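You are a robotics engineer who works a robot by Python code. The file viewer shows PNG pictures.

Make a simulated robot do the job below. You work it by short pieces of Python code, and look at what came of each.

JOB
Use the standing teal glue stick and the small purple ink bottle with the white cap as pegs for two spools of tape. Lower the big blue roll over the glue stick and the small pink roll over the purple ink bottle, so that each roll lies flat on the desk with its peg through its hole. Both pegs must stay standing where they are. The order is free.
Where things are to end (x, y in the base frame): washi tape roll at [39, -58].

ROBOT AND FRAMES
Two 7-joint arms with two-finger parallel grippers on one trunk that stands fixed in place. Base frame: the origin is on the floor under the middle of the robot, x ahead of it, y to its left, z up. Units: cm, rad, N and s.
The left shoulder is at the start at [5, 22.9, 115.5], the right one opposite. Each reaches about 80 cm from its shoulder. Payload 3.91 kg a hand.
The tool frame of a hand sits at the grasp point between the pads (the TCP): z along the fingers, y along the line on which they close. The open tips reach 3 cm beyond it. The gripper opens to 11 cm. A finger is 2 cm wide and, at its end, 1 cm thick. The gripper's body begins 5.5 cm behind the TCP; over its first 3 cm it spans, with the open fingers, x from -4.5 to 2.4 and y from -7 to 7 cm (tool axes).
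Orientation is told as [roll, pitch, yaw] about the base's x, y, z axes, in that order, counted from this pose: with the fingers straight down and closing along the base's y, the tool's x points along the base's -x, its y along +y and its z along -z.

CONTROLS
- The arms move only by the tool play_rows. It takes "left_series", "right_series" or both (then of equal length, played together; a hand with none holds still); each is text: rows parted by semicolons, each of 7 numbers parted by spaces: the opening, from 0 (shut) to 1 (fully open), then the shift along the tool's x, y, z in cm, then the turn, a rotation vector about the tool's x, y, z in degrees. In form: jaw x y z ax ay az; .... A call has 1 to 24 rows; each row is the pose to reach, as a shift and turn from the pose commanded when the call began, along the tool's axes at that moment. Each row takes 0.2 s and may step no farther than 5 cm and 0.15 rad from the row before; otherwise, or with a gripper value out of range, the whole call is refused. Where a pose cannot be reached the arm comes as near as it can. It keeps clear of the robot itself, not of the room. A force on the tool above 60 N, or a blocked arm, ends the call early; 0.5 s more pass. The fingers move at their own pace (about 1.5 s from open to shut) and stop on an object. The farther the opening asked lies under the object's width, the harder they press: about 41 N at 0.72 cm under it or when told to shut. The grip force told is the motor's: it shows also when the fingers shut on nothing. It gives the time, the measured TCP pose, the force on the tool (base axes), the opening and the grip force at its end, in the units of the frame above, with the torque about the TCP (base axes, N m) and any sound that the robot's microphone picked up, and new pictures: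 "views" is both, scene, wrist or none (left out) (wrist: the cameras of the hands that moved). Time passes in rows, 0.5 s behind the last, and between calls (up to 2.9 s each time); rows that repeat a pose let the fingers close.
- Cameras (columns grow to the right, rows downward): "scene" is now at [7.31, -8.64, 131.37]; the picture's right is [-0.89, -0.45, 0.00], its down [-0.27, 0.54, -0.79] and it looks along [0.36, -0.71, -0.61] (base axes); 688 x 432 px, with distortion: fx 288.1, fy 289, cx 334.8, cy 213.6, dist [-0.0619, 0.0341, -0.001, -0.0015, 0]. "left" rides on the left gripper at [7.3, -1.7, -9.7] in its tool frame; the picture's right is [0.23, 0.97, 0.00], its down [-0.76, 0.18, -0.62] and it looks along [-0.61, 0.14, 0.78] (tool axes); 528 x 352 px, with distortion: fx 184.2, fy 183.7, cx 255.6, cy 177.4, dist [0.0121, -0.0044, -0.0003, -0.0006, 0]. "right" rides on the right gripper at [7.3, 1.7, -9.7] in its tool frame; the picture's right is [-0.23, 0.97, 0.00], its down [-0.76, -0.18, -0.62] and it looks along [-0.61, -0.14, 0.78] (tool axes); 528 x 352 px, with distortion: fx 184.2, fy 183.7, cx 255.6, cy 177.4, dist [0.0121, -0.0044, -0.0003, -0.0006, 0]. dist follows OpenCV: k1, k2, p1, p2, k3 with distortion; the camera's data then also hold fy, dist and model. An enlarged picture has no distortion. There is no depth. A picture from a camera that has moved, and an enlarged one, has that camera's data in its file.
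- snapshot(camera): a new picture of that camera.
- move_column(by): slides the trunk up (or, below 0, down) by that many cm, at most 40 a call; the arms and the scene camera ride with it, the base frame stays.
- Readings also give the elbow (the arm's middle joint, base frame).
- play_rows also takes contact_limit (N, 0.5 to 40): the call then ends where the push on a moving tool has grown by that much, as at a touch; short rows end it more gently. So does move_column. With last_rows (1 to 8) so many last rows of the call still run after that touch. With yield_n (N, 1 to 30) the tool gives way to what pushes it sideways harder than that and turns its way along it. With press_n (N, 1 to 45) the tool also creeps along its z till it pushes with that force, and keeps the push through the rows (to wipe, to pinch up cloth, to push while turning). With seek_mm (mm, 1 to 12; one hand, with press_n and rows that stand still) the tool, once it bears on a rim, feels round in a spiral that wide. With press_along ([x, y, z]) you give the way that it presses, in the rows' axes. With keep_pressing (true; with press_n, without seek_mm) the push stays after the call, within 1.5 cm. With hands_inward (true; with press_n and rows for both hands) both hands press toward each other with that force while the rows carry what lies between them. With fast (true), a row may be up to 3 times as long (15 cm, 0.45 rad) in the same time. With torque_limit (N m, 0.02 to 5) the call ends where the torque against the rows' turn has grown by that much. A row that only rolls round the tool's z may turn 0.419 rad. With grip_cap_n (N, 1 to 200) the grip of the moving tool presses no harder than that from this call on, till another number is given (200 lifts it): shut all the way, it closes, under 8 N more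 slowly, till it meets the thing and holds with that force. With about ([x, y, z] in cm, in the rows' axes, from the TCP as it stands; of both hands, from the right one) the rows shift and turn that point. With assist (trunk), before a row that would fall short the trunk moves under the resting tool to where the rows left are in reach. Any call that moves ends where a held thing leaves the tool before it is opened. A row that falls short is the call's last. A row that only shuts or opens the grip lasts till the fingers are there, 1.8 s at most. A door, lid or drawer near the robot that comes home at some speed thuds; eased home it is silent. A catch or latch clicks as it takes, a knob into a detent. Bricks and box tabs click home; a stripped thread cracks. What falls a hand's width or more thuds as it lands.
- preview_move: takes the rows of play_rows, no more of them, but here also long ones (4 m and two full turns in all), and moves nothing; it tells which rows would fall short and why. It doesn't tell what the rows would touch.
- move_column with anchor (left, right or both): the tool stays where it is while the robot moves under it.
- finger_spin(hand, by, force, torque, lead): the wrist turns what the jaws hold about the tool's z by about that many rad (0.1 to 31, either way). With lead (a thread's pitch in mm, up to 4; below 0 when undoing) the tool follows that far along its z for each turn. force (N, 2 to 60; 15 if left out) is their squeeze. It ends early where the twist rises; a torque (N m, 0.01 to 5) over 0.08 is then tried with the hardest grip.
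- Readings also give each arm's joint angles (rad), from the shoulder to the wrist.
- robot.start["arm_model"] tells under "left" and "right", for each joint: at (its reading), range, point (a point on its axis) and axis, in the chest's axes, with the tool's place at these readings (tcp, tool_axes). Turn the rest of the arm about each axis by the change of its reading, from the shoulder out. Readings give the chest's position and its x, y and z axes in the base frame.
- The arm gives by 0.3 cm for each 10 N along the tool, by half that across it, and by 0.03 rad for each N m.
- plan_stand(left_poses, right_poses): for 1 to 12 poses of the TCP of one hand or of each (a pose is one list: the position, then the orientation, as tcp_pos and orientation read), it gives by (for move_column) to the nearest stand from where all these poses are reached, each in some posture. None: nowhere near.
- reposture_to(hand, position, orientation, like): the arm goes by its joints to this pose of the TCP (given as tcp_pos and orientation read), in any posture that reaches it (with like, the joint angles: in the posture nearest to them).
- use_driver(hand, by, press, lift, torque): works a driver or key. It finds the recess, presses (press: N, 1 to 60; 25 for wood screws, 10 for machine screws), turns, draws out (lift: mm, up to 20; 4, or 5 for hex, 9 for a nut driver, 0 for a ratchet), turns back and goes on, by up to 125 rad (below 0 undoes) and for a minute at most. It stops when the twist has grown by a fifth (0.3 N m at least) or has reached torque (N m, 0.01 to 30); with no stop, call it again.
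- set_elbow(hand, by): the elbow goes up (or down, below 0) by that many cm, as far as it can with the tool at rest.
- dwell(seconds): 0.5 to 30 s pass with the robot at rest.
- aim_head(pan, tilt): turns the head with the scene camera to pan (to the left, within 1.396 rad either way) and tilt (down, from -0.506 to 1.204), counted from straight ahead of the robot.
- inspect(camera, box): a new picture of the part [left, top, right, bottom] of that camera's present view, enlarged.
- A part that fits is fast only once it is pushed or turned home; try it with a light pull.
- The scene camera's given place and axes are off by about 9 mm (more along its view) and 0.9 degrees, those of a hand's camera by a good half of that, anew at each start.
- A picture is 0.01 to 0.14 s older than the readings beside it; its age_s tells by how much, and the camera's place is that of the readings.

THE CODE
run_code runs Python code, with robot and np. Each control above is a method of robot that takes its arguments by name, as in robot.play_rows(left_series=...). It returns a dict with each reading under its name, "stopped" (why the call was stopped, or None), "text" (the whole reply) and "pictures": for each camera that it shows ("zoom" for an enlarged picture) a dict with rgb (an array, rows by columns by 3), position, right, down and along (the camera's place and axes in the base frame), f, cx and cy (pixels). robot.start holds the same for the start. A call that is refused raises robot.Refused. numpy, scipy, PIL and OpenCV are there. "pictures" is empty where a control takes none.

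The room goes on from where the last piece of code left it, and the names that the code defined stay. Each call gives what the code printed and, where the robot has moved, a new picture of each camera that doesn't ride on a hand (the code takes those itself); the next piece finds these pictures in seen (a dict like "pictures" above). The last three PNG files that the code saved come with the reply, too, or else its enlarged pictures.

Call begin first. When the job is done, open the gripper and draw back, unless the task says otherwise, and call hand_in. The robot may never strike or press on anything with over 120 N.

Request:
begin()

```text
The code runs in /workdir/runs/start0.
clock: 0.0
left_tcp_pos: [40.98, -7.34, 104.05]
left_orientation: [-0.002, 0.0, 0.0]
left_contact_force: [0.8, 0.4, -0.3]
left_torque: [0.02, -0.01, 0.03]
left_grip_width: 11.03
left_grasp_force: 0.1
left_joint angles: [1.785, 0.04, -1.578, 1.487, -1.358, 1.59, -1.695]
left_elbow: [35.38, 22.1, 122.05]
right_tcp_pos: [32.86, -40.83, 104.51]
right_orientation: [0.001, 0.001, 0.0]
right_contact_force: [0.4, -0.4, -0.1]
right_torque: [-0.03, 0.02, 0.0]
right_grip_width: 11.01
right_grasp_force: 0.0
right_joint angles: [0.304, 1.667, -0.08, 2.093, -1.377, 1.719, -2.623]
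right_elbow: [6.21, -53.68, 118.91]
trunk travel left (down, up): [-37.5, 12.8]
chest position: [-0.06, 0.08, 115.53]
chest axes: [[1.0, 0.0, 0.0], [0.0, 1.0, 0.0], [0.0, 0.0, 1.0]]
head pan, tilt: [-1.101, 0.653]
at 0 s; pictures: scene
```

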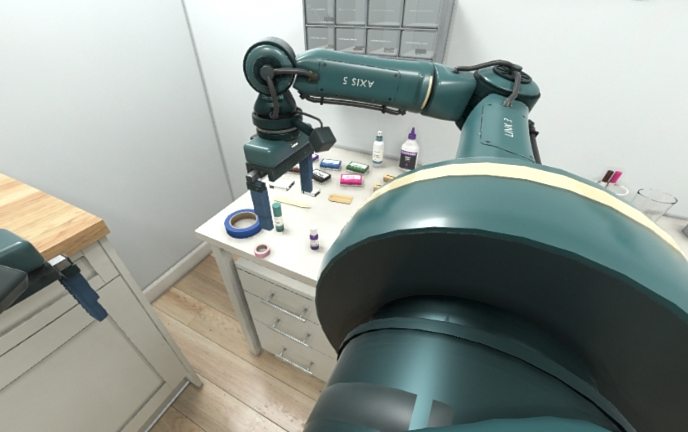

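```python
import json
print({k:v for k,v in robot.start.items() if k not in ('pictures','text')})
s=robot.start['pictures']['scene']
print({k:v for k,v in s.items() if k!='rgb'})
from PIL import Image
z=robot.inspect(camera='scene', box=[190,160,370,280])
print(z['text'])
Image.fromarray(z['pictures']['zoom']['rgb']).save('a.png')
r=robot.snapshot(camera='right')
print(r['text'])
print({k:v for k,v in r['pictures']['right'].items() if k!='rgb'})
Image.fromarray(r['pictures']['right']['rgb']).save('b.png')
```

```text
{'stopped': None, 'clock': 0.0, 'left_tcp_pos': [40.98, -7.34, 104.05], 'left_orientation': [-0.002, 0.0, 0.0], 'left_contact_force': [0.8, 0.4, -0.3], 'left_torque': [0.02, -0.01, 0.03], 'left_grip_width': 11.03, 'left_grasp_force': 0.1, 'left_joint angles': [1.785, 0.04, -1.578, 1.487, -1.358, 1.59, -1.695], 'left_elbow': [35.38, 22.1, 122.05], 'right_tcp_pos': [32.86, -40.83, 104.51], 'right_orientation': [0.001, 0.001, 0.0], 'right_contact_force': [0.4, -0.4, -0.1], 'right_torque': [-0.03, 0.02, 0.0], 'right_grip_width': 11.01, 'right_grasp_force': 0.0, 'right_joint angles': [0.304, 1.667, -0.08, 2.093, -1.377, 1.719, -2.623], 'right_elbow': [6.21, -53.68, 118.91], 'trunk travel left (down, up)': [-37.5, 12.8], 'chest position': [-0.06, 0.08, 115.53], 'chest axes': [[1.0, 0.0, 0.0], [0.0, 1.0, 0.0], [0.0, 0.0, 1.0]], 'head pan, tilt': [-1.101, 0.653], 'arm_model': {'left': {'at': [1.78582, 0.04102, -1.57848, 1.48632, -1.35717, 1.58982, -1.69471], 'range': [[-1.15192, 2.96706], [-0.40143, 2.56563], [-2.56563, 2.56563], [0.03491, 2.51327], [-2.86234, 2.86234], [-2.00713, 2.00713], [-3.00197, 3.00197]], 'point': [[5.0, 16.46, 0.0], [5.0, 22.9, 0.0], [14.08, 23.28, 1.98], [35.34, 22.17, 6.61], [38.47, 12.9, 7.22], [41.0, -7.34, 7.61], [41.0, -7.34, 2.11]],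 'axis': [[0.0, -1.0, 0.0], [-0.2133, 0.0, 0.977], [-0.9762, -0.041, -0.2132], [0.213, 0.0077, -0.977], [-0.1238, 0.9921, -0.0191], [0.9923, 0.1239, 0.0003], [-0.0003, 0.0, 1.0]], 'slides': [False, False, False, False, False, False, False], 'tcp': [41.0, -7.34, -11.39], 'tool_axes': [[-1.0, -0.0002, -0.0003], [-0.0002, 1.0, 0.0], [0.0003, 0.0, -1.0]]}, 'right': {'at': [0.30351, 1.66679, -0.07994, 2.09282, -1.37759, 1.71828, -2.62393], 'range': [[-1.15192, 2.96706], [-0.40143, 2.56563], [-2.56563, 2.56563], [0.03491, 2.51327], [-2.86234, 2.86234], [-2.00713, 2.00713], [-3.00197, 3.00197]], 'point': [[5.0, -16.46, 0.0], [5.0, -22.9, 0.0], [4.73, -32.16, 0.85], [6.06, -53.77, 3.28], [15.24, -50.8, 5.07], [32.77, -40.81, 8.07], [32.77, -40.81, 2.57]], 'axis': [[0.0, -1.0, 0.0], [-0.9543, 0.0, -0.2989], [-0.0286, -0.9954, 0.0914], [-0.2204, 0.0955, 0.9707], [0.8594, 0.4898, 0.147], [-0.4951, 0.8688, -0.0001], [0.0, -0.0001, -1.0]], 'slides': [False, False, False, False, False, False, False], 'tcp': [32.77, -40.82, -10.93], 'tool_axes': [[-1.0, -0.0004, 0.0], [-0.0004, 1.0, -0.0001], [0.0, -0.0001, -1.0]]}}}
{'position': array([  7.31,  -8.64, 131.37]), 'right': array([-0.8917, -0.4526,  0.    ]), 'down': array([-0.2748,  0.5413, -0.7947]), 'along': array([ 0.3597, -0.7086, -0.6071]), 'f': 288.1, 'cx': 334.8, 'cy': 213.6, 'fy': 289.0, 'dist': array([-0.0619,  0.0341, -0.001 , -0.0015,  0.    ]), 'model': 'radial', 'age_s': 0.054}
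3.57 times; it has an f, cx and cy of its own
taken
{'position': array([ 25.57, -39.04, 114.3 ]), 'right': array([ 2.265e-01,  9.740e-01, -3.000e-04]), 'down': array([ 0.7619, -0.1769,  0.6231]), 'along': array([ 0.6069, -0.1413, -0.7821]), 'f': 184.2, 'cx': 255.6, 'cy': 177.4, 'fy': 183.7, 'dist': array([ 0.0121, -0.0044, -0.0003, -0.0006,  0.    ]), 'model': 'radial', 'age_s': 0.019}
at 0 s; pictures: a.png, b.png
```

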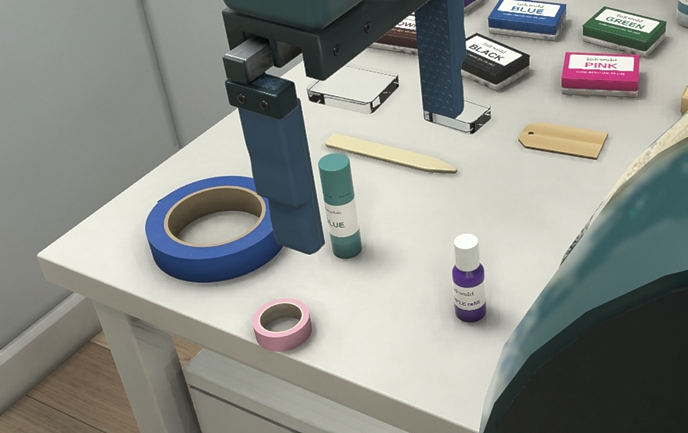

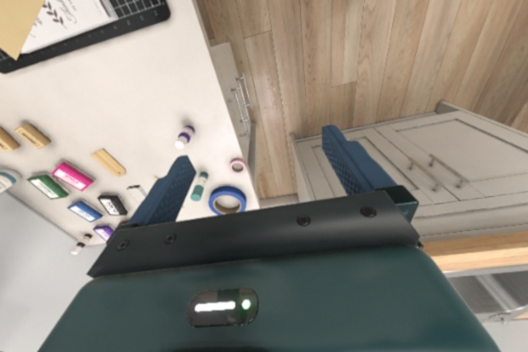

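```python
import cv2
from scipy.spatial.transform import Rotation as Rot
np.set_printoptions(precision=2, suppress=True)
def ray(p,u,v):
    f=p['f']; fy=p.get('fy',f)
    K=np.array([[f,0,p['cx']],[0,fy,p['cy']],[0,0,1.]])
    d=p.get('dist',None)
    d=np.zeros(5) if d is None else np.array(d,float)
    xy=cv2.undistortPoints(np.array([[[u,v]]],float),K,d)[0,0]
    r=xy[0]*p['right']+xy[1]*p['down']+p['along']
    return np.array(p['position'],float), r/np.linalg.norm(r)
def proj(p,X):
    X=np.atleast_2d(np.array(X,float))
    R=np.array([p['right'],p['down'],p['along']])
    c=(X-p['position'])@R.T
    f=p['f']; fy=p.get('fy',f)
    K=np.array([[f,0,p['cx']],[0,fy,p['cy']],[0,0,1.]])
    d=p.get('dist',None)
    d=np.zeros(5) if d is None else np.array(d,float)
    return cv2.projectPoints(c,np.zeros(3),np.zeros(3),K,d)[0][:,0]
def onz(p,u,v,z):
    o,r=ray(p,u,v); return o+r*(z-o[2])/r[2]
def tri(rays):
    A=np.zeros((3,3));b=np.zeros(3)
    for o,r in rays:
        M=np.eye(3)-np.outer(r,r);A+=M;b+=M@o
    X=np.linalg.solve(A,b)
    return X,[float(np.linalg.norm(np.cross(X-o,r))) for o,r in rays]
def save(p,n,s=1):
    im=Image.fromarray(p['rgb'])
    if s!=1: im=im.resize((int(im.width*s),int(im.height*s)),Image.LANCZOS)
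    im.save(n)
zs=z['pictures']['zoom']; pr=r['pictures']['right']
print({k:v for k,v in zs.items() if k!='rgb'})
z2=robot.inspect(camera='right', box=[150,110,290,230]); zr=z2['pictures']['zoom']
save(zr,'a.png')
print(zr['rgb'].shape)
print('cap',tri([ray(zs,466,241),ray(pr,180,145)]))
print('pink',tri([ray(zs,282,317),ray(pr,237,165)]))
print('blue',tri([ray(zs,215,215),ray(pr,228,202)]))
print('glue',tri([ray(zs,335,162),ray(pr,195,198)]))
```

```text
{'position': array([  7.31,  -8.64, 131.37]), 'right': array([-0.89, -0.45,  0.  ]), 'down': array([-0.27,  0.54, -0.79]), 'along': array([ 0.36, -0.71, -0.61]), 'f': 1028.3, 'cx': 542.8, 'cy': 192.8, 'age_s': 0.054}
(354, 528, 3)
cap (array([ 38.34, -56.71,  83.57]), [0.3638254794473057, 0.363825479447304])
pink (array([ 49.62, -49.24,  77.34]), [0.1365467867775808, 0.1365467867775591])
blue (array([ 60.33, -54.86,  78.92]), [0.4157380802682051, 0.4157380802681954])
glue (array([ 50.49, -58.47,  85.5 ]), [0.05242879987293033, 0.05242879987294376])
at 0 s; pictures: a.png
```

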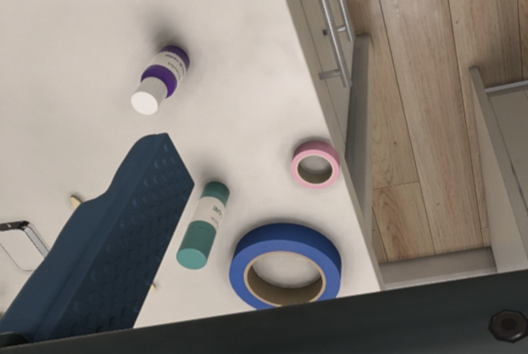

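```python
R0=np.diag([-1.,1,-1])
def o2R(o): return Rot.from_euler('xyz',o).as_matrix()@R0
def R2o(R): return Rot.from_matrix(R@R0.T).as_euler('xyz')
state={'last':robot.start,'jaw':1.0}
def pose():
    l=state['last']; return np.array(l['right_tcp_pos'],float), o2R(l['right_orientation'])
state['cmd']=pose()
def show(res):
    print('stop:',res.get('stopped'),'| pos',res['right_tcp_pos'],'ori',res['right_orientation'],'F',res['right_contact_force'],'T',res['right_torque'],'w',res['right_grip_width'],'gf',res['right_grasp_force'],'t',res['clock'])
def rows_to(P,R=None,jaw=None,step=3.0,astep=0.12,hold=0,n=None,frm=None):
    p0,Rc=frm if frm is not None else state['cmd']
    if R is None: R=Rc
    if jaw is None: jaw=state['jaw']
    d=Rc.T@(np.array(P,float)-p0); rv=Rot.from_matrix(Rc.T@R).as_rotvec()
    if n is None: n=int(max(1,np.ceil(np.linalg.norm(d)/step),np.ceil(np.linalg.norm(rv)/astep)))
    rows=[]
    for i in list(range(1,n+1))+[n]*hold:
        t=i/n
        rows.append('%.4f %.3f %.3f %.3f %.3f %.3f %.3f'%(jaw,*(d*t),*np.degrees(rv*t)))
    return rows,R,jaw
def goto(P,R=None,jaw=None,step=3.0,astep=0.12,hold=0,n=None,quiet=False,**kw):
    rows,R,jaw=rows_to(P,R,jaw,step,astep,hold,n)
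    assert len(rows)<=24,len(rows)
    res=robot.play_rows(right_series='; '.join(rows),**kw)
    state['last']=res; state['jaw']=jaw
    if res.get('stopped'): state['cmd']=pose()
    else: state['cmd']=(np.array(P,float),R)
    if not quiet: show(res)
    return res
def prev(P,R=None):
    rows,R,jaw=rows_to(P,R)
    print(robot.preview_move(right_series='; '.join(rows))['text'])
state['cmd']=(np.array([32.86,-40.83,104.51]),o2R([0,0,0]))
prev([46,-56,100])
res=goto([46,-56,100],views='wrist')
print(res['text'])
v1=res['pictures']['right']; save(v1,'a.png',2)
```

```text
right hand would fall short: row 5, 6, 7 (row 5: joint 7 at its end (1 is at the shoulder); short by 0.8 cm and 0.0 rad; another posture of the arm reaches the last pose; with assist the robot looks for a place from which the rows are in reach)
stop: None | pos [42.01, -51.43, 101.44] ori [-0.009, 0.0, -0.011] F [0.0, 0.0, -0.2] T [0.03, 0.02, -0.02] w 11.01 gf 0.0 t 2.3
clock: 2.3
left_tcp_pos: [41.0, -7.34, 104.07]
left_orientation: [-0.002, 0.0, 0.0]
left_contact_force: [0.2, 0.0, 0.6]
left_torque: [-0.01, -0.01, 0.0]
left_grip_width: 11.03
left_grasp_force: 0.0
left_joint angles: [1.789, 0.04, -1.576, 1.485, -1.354, 1.593, -1.696]
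left_elbow: [35.42, 22.46, 121.98]
right_tcp_pos: [42.01, -51.43, 101.44]
right_orientation: [-0.009, 0.0, -0.011]
right_contact_force: [0.0, 0.0, -0.2]
right_torque: [0.03, 0.02, -0.02]
right_grip_width: 11.01
right_grasp_force: 0.0
right_joint angles: [-1.11, 1.759, 1.185, 1.522, -1.499, 1.642, -3.005]
right_elbow: [12.04, -52.69, 117.86]
right hand out of reach, approached as far as the arm can: row 6 (row 6: joint 1, 7 at its end (1 is at the shoulder); short by 3.2 cm and 0.017 rad)
right joints allow a turn about the tool's z of: [5.934, 0.0]
trunk travel left (down, up): [-37.5, 12.8]
chest position: [-0.02, -0.1, 115.36]
chest axes: [[1.0, 0.0, -0.0001], [0.0, 1.0, 0.0], [0.0001, 0.0, 1.0]]
head pan, tilt: [-1.101, 0.653]
at 2 s; pictures: scene, a.png
```

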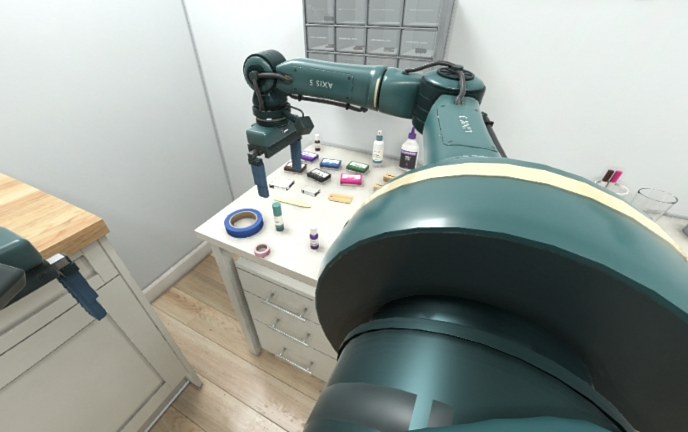

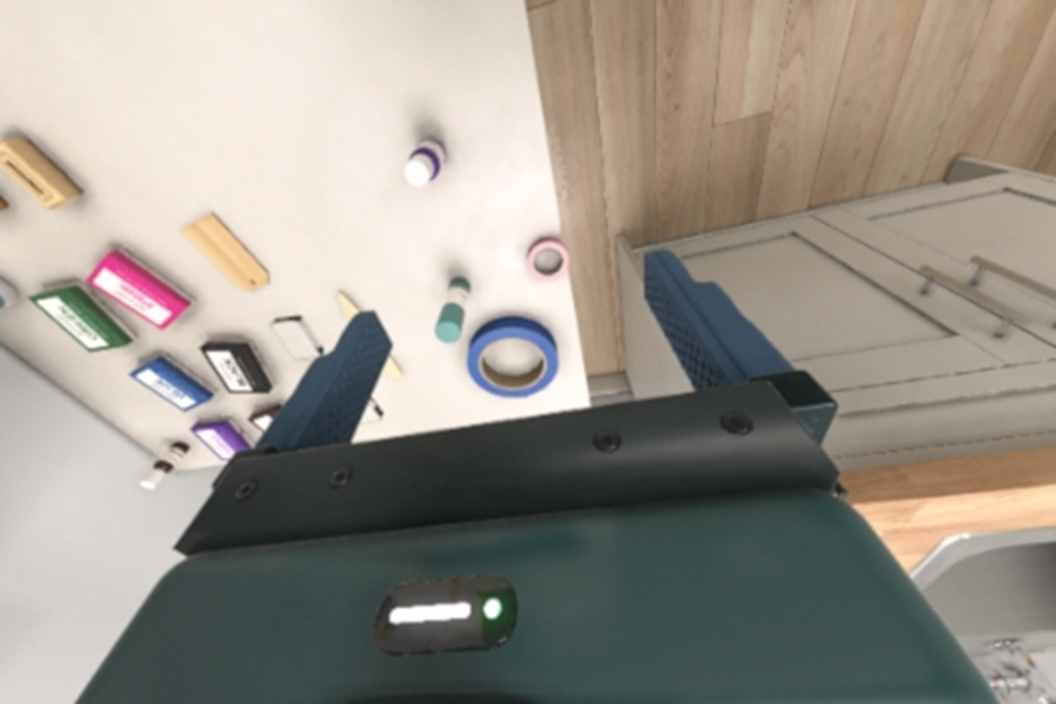

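```python
state['cmd']=pose()
def zoom(cam,box,name=None,s=1):
    z=robot.inspect(camera=cam,box=[int(b) for b in box])['pictures']['zoom']
    if name: save(z,name,s)
    return z
A1=zoom('right',[208,130,298,205],'a.png',2)
A2=zoom('right',[180,55,270,115],'b.png',2)
S1=zoom('scene',[215,190,330,265],'c.png',1.6)
for p in (A1,A2,S1): print(p['rgb'].shape,{k:v for k,v in p.items() if k!='rgb'})
```

```text
(354, 528, 3) {'position': array([ 34.95, -49.34, 110.83]), 'right': array([ 0.24,  0.97, -0.01]), 'down': array([ 0.76, -0.18,  0.63]), 'along': array([ 0.61, -0.15, -0.78]), 'f': 867.9, 'cx': 276.1, 'cy': 223.5, 'age_s': 0.032}
(354, 528, 3) {'position': array([ 34.95, -49.34, 110.83]), 'right': array([ 0.24,  0.97, -0.01]), 'down': array([ 0.76, -0.18,  0.63]), 'along': array([ 0.61, -0.15, -0.78]), 'f': 1083.8, 'cx': 443.1, 'cy': 719.7, 'age_s': 0.032}
(433, 688, 3) {'position': array([  7.32,  -8.64, 131.18]), 'right': array([-0.89, -0.45,  0.  ]), 'down': array([-0.27,  0.54, -0.79]), 'along': array([ 0.36, -0.71, -0.61]), 'f': 1650.6, 'cx': 704.1, 'cy': 135.8, 'age_s': 0.034}
at 2 s; pictures: a.png, b.png, c.png
```

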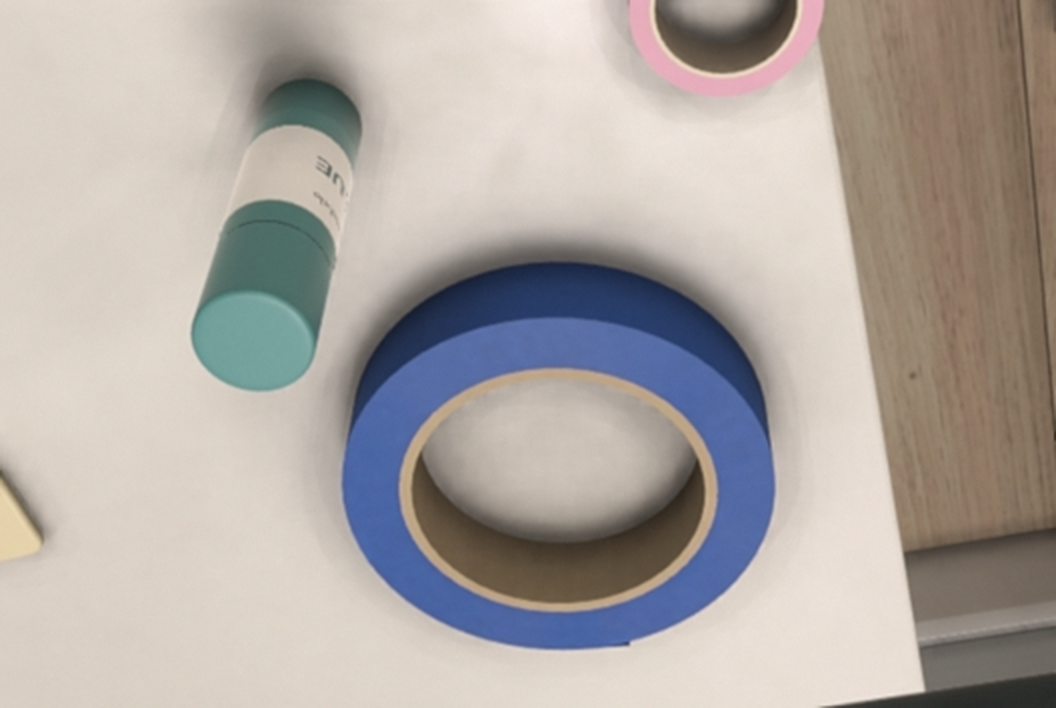

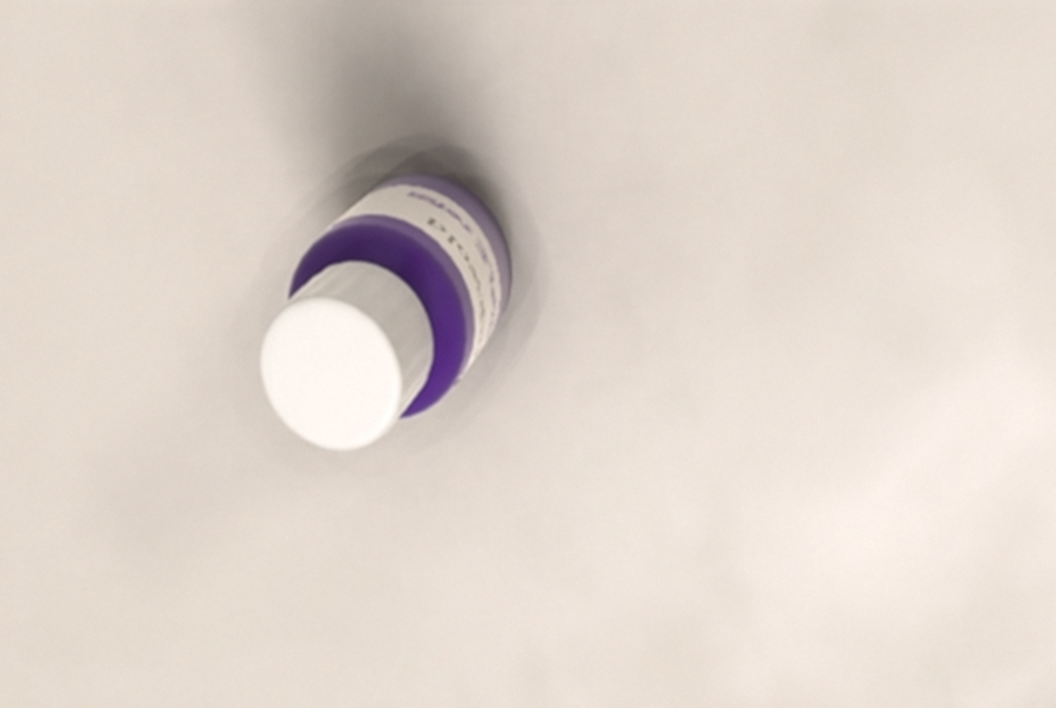

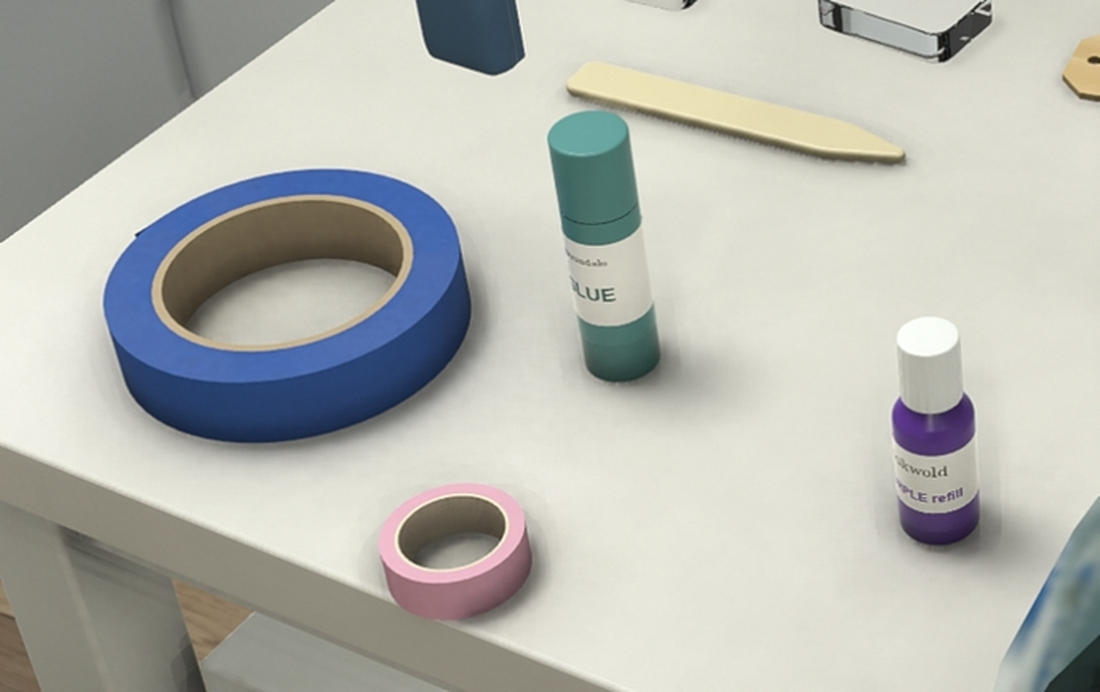

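```python
from scipy.optimize import least_squares
def circ(P):
    P=np.array(P)[:,:2]
    A=np.c_[2*P,np.ones(len(P))]; s=np.linalg.lstsq(A,(P**2).sum(1),rcond=None)[0]
    r=np.sqrt(s[2]+s[0]**2+s[1]**2)
    return s[:2],r,np.std(np.linalg.norm(P-s[:2],axis=1))
def cz(p,pts,z,s=1): return circ([onz(p,u/s,v/s,z) for u,v in pts])
print('glue top',tri([ray(A1,253/2,340/2),ray(S1,588/1.6,133/1.6),ray(zr,192,257)]))
print('cap top',tri([ray(A2,331/2,373/2),ray(S1,928/1.6,336/1.6),ray(zr,145,102)]))
print('blue top',tri([ray(A1,559/2,484/2),ray(S1,283/1.6,270/1.6),ray(zr,286,278)]))
for zz in (77.5,78,78.5):
    print(zz,'blue out',cz(A1,[(343,485),(775,485),(558,317),(558,649)],zz,2),'in',cz(A1,[(412,490),(706,490),(558,377),(558,603)],zz,2))
    print(zz,'S blue out',cz(S1,[(104,300),(463,240),(330,169),(240,382)],zz,1.6))
for zz in (77,77.5):
    print('pink',cz(S1,[(380,548),(526,520),(465,484),(440,583)],zz,1.6),cz(S1,[(398,540),(507,523),(462,495),(443,569)],zz,1.6))
print('counter',onz(seen['scene'],103,222,90),onz(seen['scene'],0,175,90),onz(seen['scene'],40,255,90))
print('desk corner',onz(seen['scene'],195,231,76),onz(seen['scene'],318,283,76))
for yaw in (0,-0.5,-1.0,-1.57):
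  for pitch in (0,-0.5):
    R=Rot.from_euler('z',yaw).as_matrix()@Rot.from_euler('y',pitch).as_matrix()@R0
    o=R2o(R)
    print(yaw,pitch,robot.plan_stand(right_poses=[[60,-55,79,*o],[60,-55,92,*o],[50.5,-58.5,92,*o],[50.5,-58.5,79,*o]])['text'])
```

```text
glue top (array([ 51.4 , -59.19,  84.56]), [0.19320626881673955, 0.17431836976021295, 0.3001651134142047])
cap top (array([ 39.13, -57.65,  82.31]), [0.34271132989583214, 0.5124909810738267, 0.291799988654642])
blue top (array([ 61.81, -55.85,  77.85]), [0.12708988921536096, 0.1606724472490548, 0.20952744270467402])
77.5 blue out (array([ 62.42, -56.13]), np.float64(5.435306976994529), np.float64(0.012595583403752051)) in (array([ 62.43, -56.13]), np.float64(3.7086341663895066), np.float64(0.01229682423826157))
77.5 S blue out (array([ 62.29, -56.36]), np.float64(5.623485951971406), np.float64(0.05830837426676427))
78 blue out (array([ 62.01, -56.03]), np.float64(5.353769218562872), np.float64(0.012406630757434325)) in (array([ 62.02, -56.03]), np.float64(3.6529990903865865), np.float64(0.012112353427605164))
78 S blue out (array([ 61.78, -55.92]), np.float64(5.571106239304272), np.float64(0.057765263478134626))
78.5 blue out (array([ 61.6 , -55.93]), np.float64(5.272231460132643), np.float64(0.012217678111110594)) in (array([ 61.6 , -55.93]), np.float64(3.597364014382604), np.float64(0.011927882616955127))
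78.5 S blue out (array([ 61.27, -55.47]), np.float64(5.518726526636566), np.float64(0.05722215268951497))
pink (array([ 50.1 , -49.45]), np.float64(2.0796154500332027), np.float64(0.018269554742319095)) (array([ 50.14, -49.47]), np.float64(1.5524190792009869), np.float64(0.01010491750663393))
pink (array([ 49.7 , -49.07]), np.float64(2.0604237238429794), np.float64(0.018100954200218348)) (array([ 49.74, -49.1 ]), np.float64(1.5380925834533525), np.float64(0.010011664299674703))
counter [ 78.12 -29.48  90.  ] [126.43 -29.04  90.  ] [ 78.47 -17.44  90.  ]
desk corner [ 72.99 -46.8   76.  ] [ 31.19 -46.75  76.  ]
0 0 by: None
0 -0.5 by: -10.0
-0.5 0 by: None
-0.5 -0.5 by: -10.0
-1.0 0 by: None
-1.0 -0.5 by: -10.0
-1.57 0 by: None
-1.57 -0.5 by: None
at 2 s; pictures: scene
```

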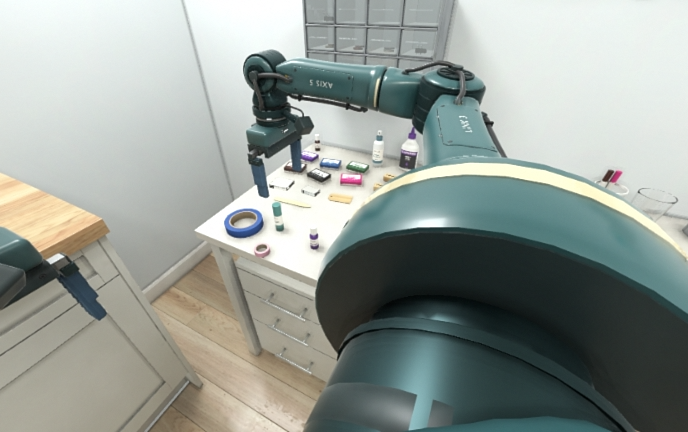

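```python
def Rh(psi,t):
    h=np.array([np.cos(psi),np.sin(psi),0]);Z=np.array([0,0,1.])
    z=np.sin(t)*h-np.cos(t)*Z; x=np.cos(t)*h+np.sin(t)*Z
    return np.c_[x,np.cross(z,x),z]
OBJ={'blue':([62,-56,77.8],6.8),'pink':([50,-49.3,76.9],3.2),'glue':([51.4,-59.2,82],4.5),'cap':([39.1,-57.7,80],4)}
views=[]
def grab(which=OBJ):
    res=robot.snapshot(camera='right'); p=res['pictures']['right']
    V={'full':p,'pose':pose(),'z':{}}
    for k in which:
        c,rad=OBJ[k]
        d=(np.array(c)-p['position'])@p['along']
        if d<3: continue
        u,v=proj(p,c)[0]
        if not(5<u<523 and 5<v<347): continue
        hh=max(30,1.15*rad*184/d); hh=min(hh,170); hw=hh*1.5
        l=np.clip(u-hw,0,528-2*hw); t=np.clip(v-hh,0,352-2*hh)
        V['z'][k]=zoom('right',[l,t,l+2*hw,t+2*hh])
    views.append(V); return V
def sheet(V,name):
    ims=[V['full']['rgb']]+[z['rgb'] for z in V['z'].values()]
    ims=[cv2.resize(i,(528,352)) for i in ims]
    while len(ims)%3: ims.append(np.zeros_like(ims[0]))
    Image.fromarray(np.vstack([np.hstack(ims[i:i+3]) for i in range(0,len(ims),3)])).save(name)
V=grab(); 
p0=state['cmd'][0]
res=goto(p0,Rh(np.pi-1.2,0),astep=0.12,hold=1); print(res['right_joint angles'])
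V=grab(); sheet(V,'a.png')
res=goto(p0,Rh(np.pi-2.6,0),astep=0.12,hold=1); print(res['right_joint angles'])
V=grab(); sheet(V,'b.png')
res=goto(p0,Rh(-0.8,0),astep=0.12,hold=1); print(res['right_joint angles'])
V=grab(); sheet(V,'c.png')
```

```text
stop: None | pos [42.0, -51.42, 101.49] ori [-0.001, 0.003, -1.195] F [0.3, -0.4, -0.1] T [0.02, -0.01, 0.01] w 11.01 gf 0.0 t 4.7
[-0.796, 1.803, 0.791, 1.515, -1.403, 1.562, -1.838]
stop: None | pos [42.22, -51.44, 101.57] ori [-0.002, 0.006, -2.6] F [0.7, 0.0, 0.9] T [-0.01, 0.01, -0.01] w 11.01 gf 0.1 t 7.4
[-0.812, 1.796, 0.812, 1.517, -1.412, 1.564, -0.433]
stop: None | pos [42.22, -51.41, 101.52] ori [-0.007, 0.004, 2.347] F [-0.3, 0.2, -0.2] T [-0.02, 0.04, 0.02] w 11.01 gf 0.1 t 10.2
[-0.792, 1.799, 0.78, 1.522, -1.408, 1.548, 0.908]
at 10 s; pictures: scene, a.png, b.png, c.png
```

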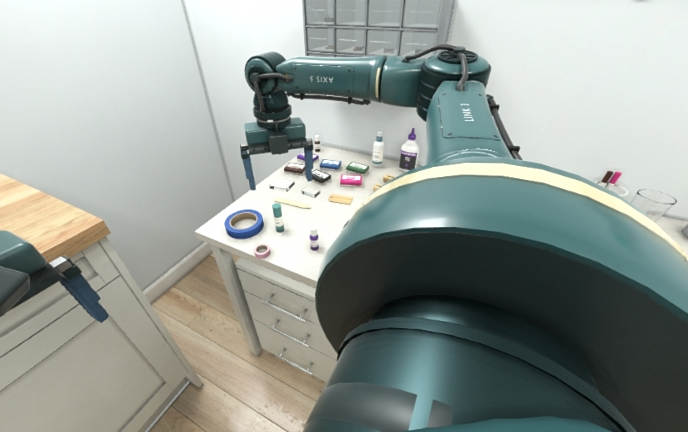

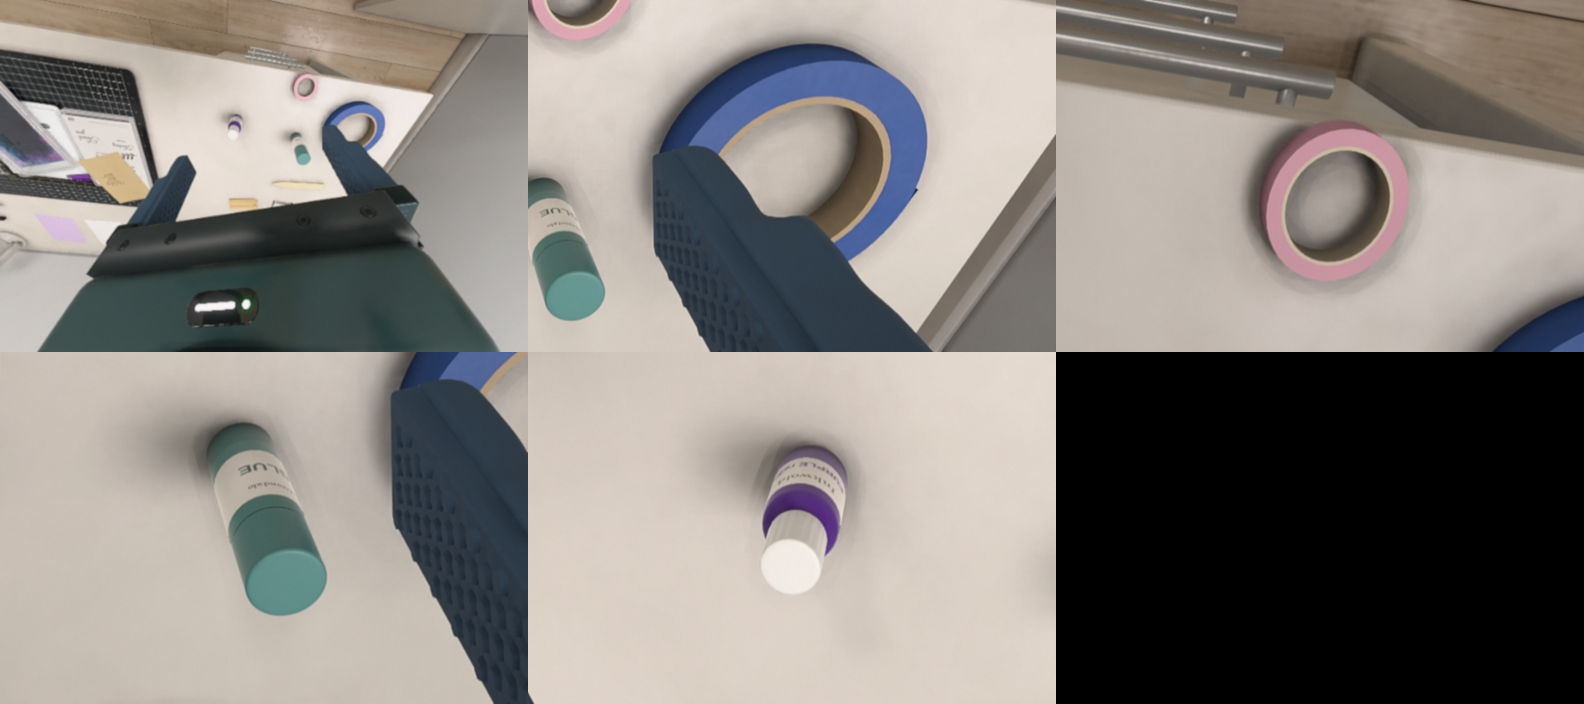

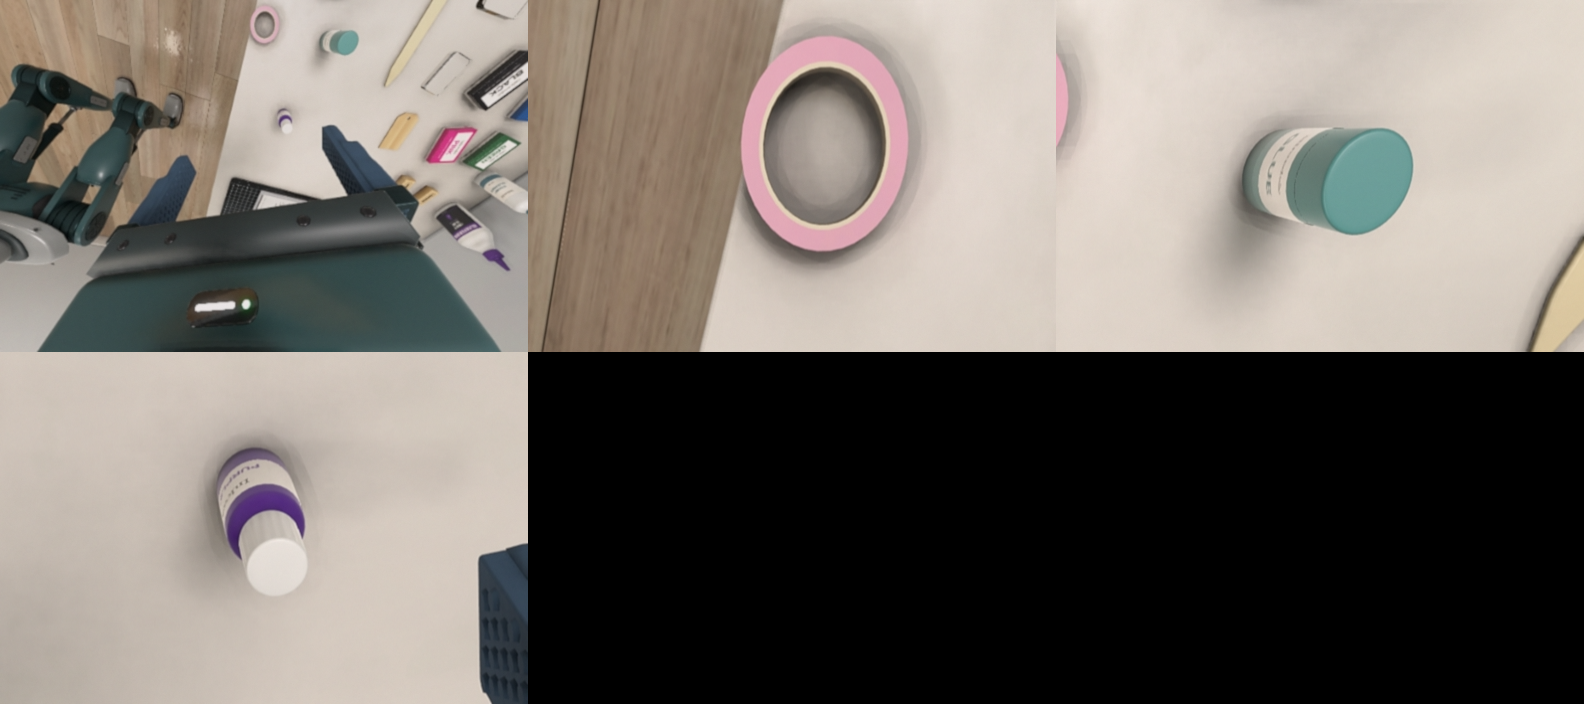

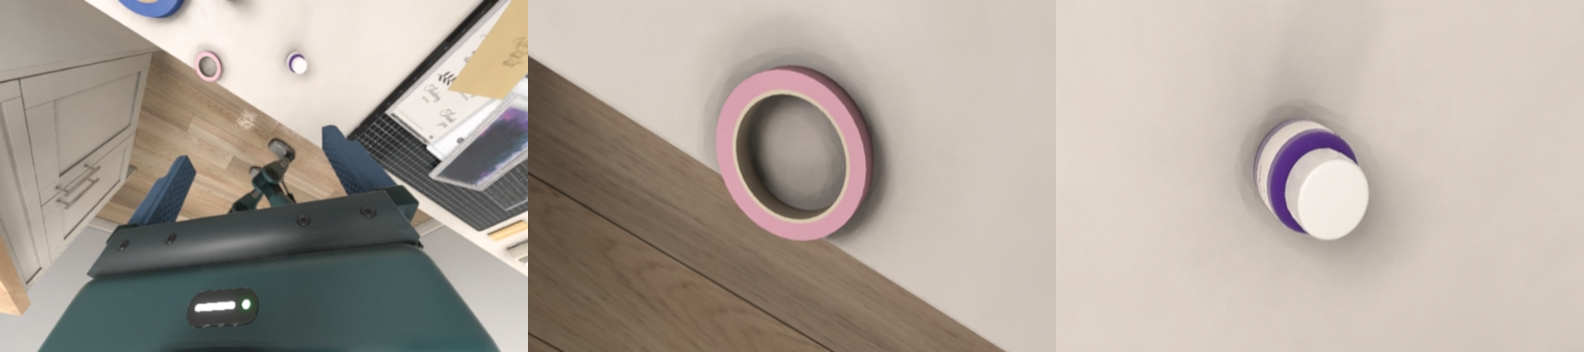

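```python
TILT=np.radians(35); PSI=-0.8; RW=Rh(PSI,TILT)
prev([50,-56,98],RW)
res=goto([50,-56,98],RW,hold=1); print(res['right_joint angles'],res['right_elbow'])
res=robot.move_column(by=-10,anchor='right'); state['last']=res; show(res); print(res['right_joint angles'],res['right_elbow'],res['chest position'],res['left_tcp_pos'])
V=grab(); sheet(V,'a.png')
state['cmd']=pose()
prev([61,-54,94],RW)
```

```text
every row is in reach
stop: None | pos [50.07, -55.98, 97.93] ori [-0.004, 0.608, 2.344] F [-0.8, 0.1, 0.0] T [-0.01, -0.01, 0.02] w 11.01 gf 0.0 t 11.9
[-0.89, 1.85, 0.663, 1.606, -1.99, 1.047, 1.237] [13.16, -52.86, 120.68]
stop: None | pos [50.05, -55.97, 97.98] ori [-0.004, 0.608, 2.343] F [0.5, -0.4, -0.5] T [-0.03, -0.02, -0.03] w 11.01 gf 0.0 t 14.1
[-0.677, 1.869, 0.714, 1.574, -1.864, 1.262, 1.075] [12.7, -52.28, 112.67] [0.05, -0.03, 105.52] [40.99, -7.26, 94.23]
every row is in reach
at 14 s; pictures: scene, a.png
```

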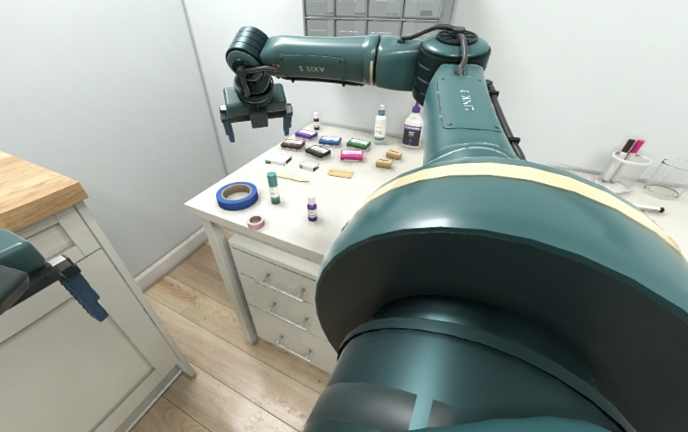

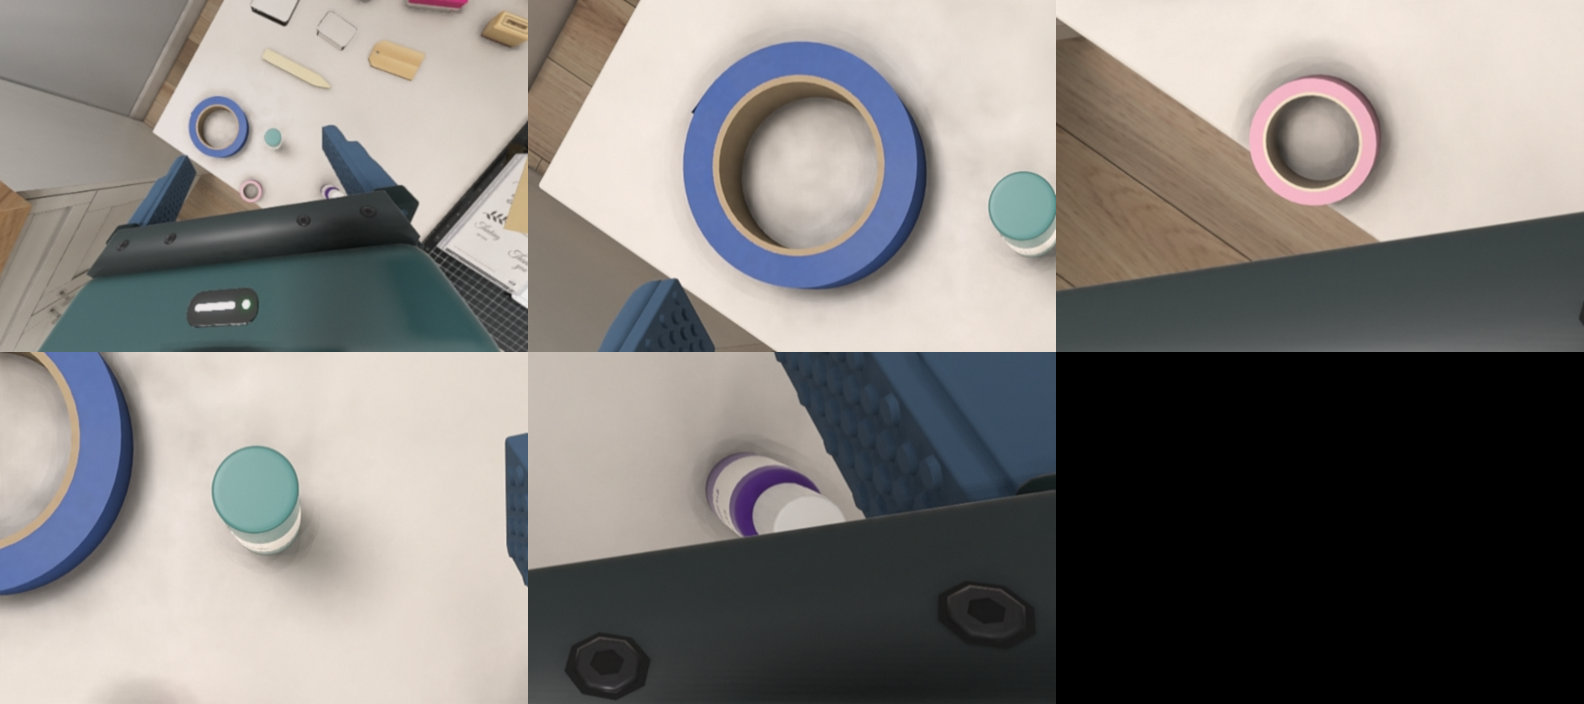

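```python
for P,n in (([39,-55,91],'a.png'),([47,-48,91],'b.png'),([60,-53,91],'c.png')):
    res=goto(P,RW,hold=2); print(res['right_joint angles'],res['right_elbow'])
    V=grab(); sheet(V,n)
```

```text
stop: None | pos [38.85, -54.89, 90.92] ori [-0.006, 0.608, 2.342] F [-0.3, 0.5, -0.4] T [0.03, -0.02, -0.02] w 11.01 gf 0.1 t 15.6
[-0.538, 1.306, 0.738, 2.019, -2.224, 1.515, 1.016] [2.89, -53.39, 98.73]
stop: None | pos [47.05, -47.92, 90.68] ori [-0.003, 0.607, 2.342] F [-0.3, -0.1, -0.3] T [0.01, 0.01, 0.03] w 11.01 gf 0.0 t 16.9
[-0.668, 1.864, 0.557, 1.908, -2.012, 1.248, 1.456] [12.71, -52.37, 111.79]
stop: None | pos [59.99, -52.79, 90.96] ori [-0.004, 0.607, 2.343] F [-0.1, 0.4, 0.2] T [-0.03, 0.0, -0.01] w 11.01 gf 0.1 t 18.6
[-1.037, 2.255, 0.658, 1.213, -1.655, 0.941, 1.168] [23.2, -46.04, 114.58]
at 19 s; pictures: scene, a.png, b.png, c.png
```

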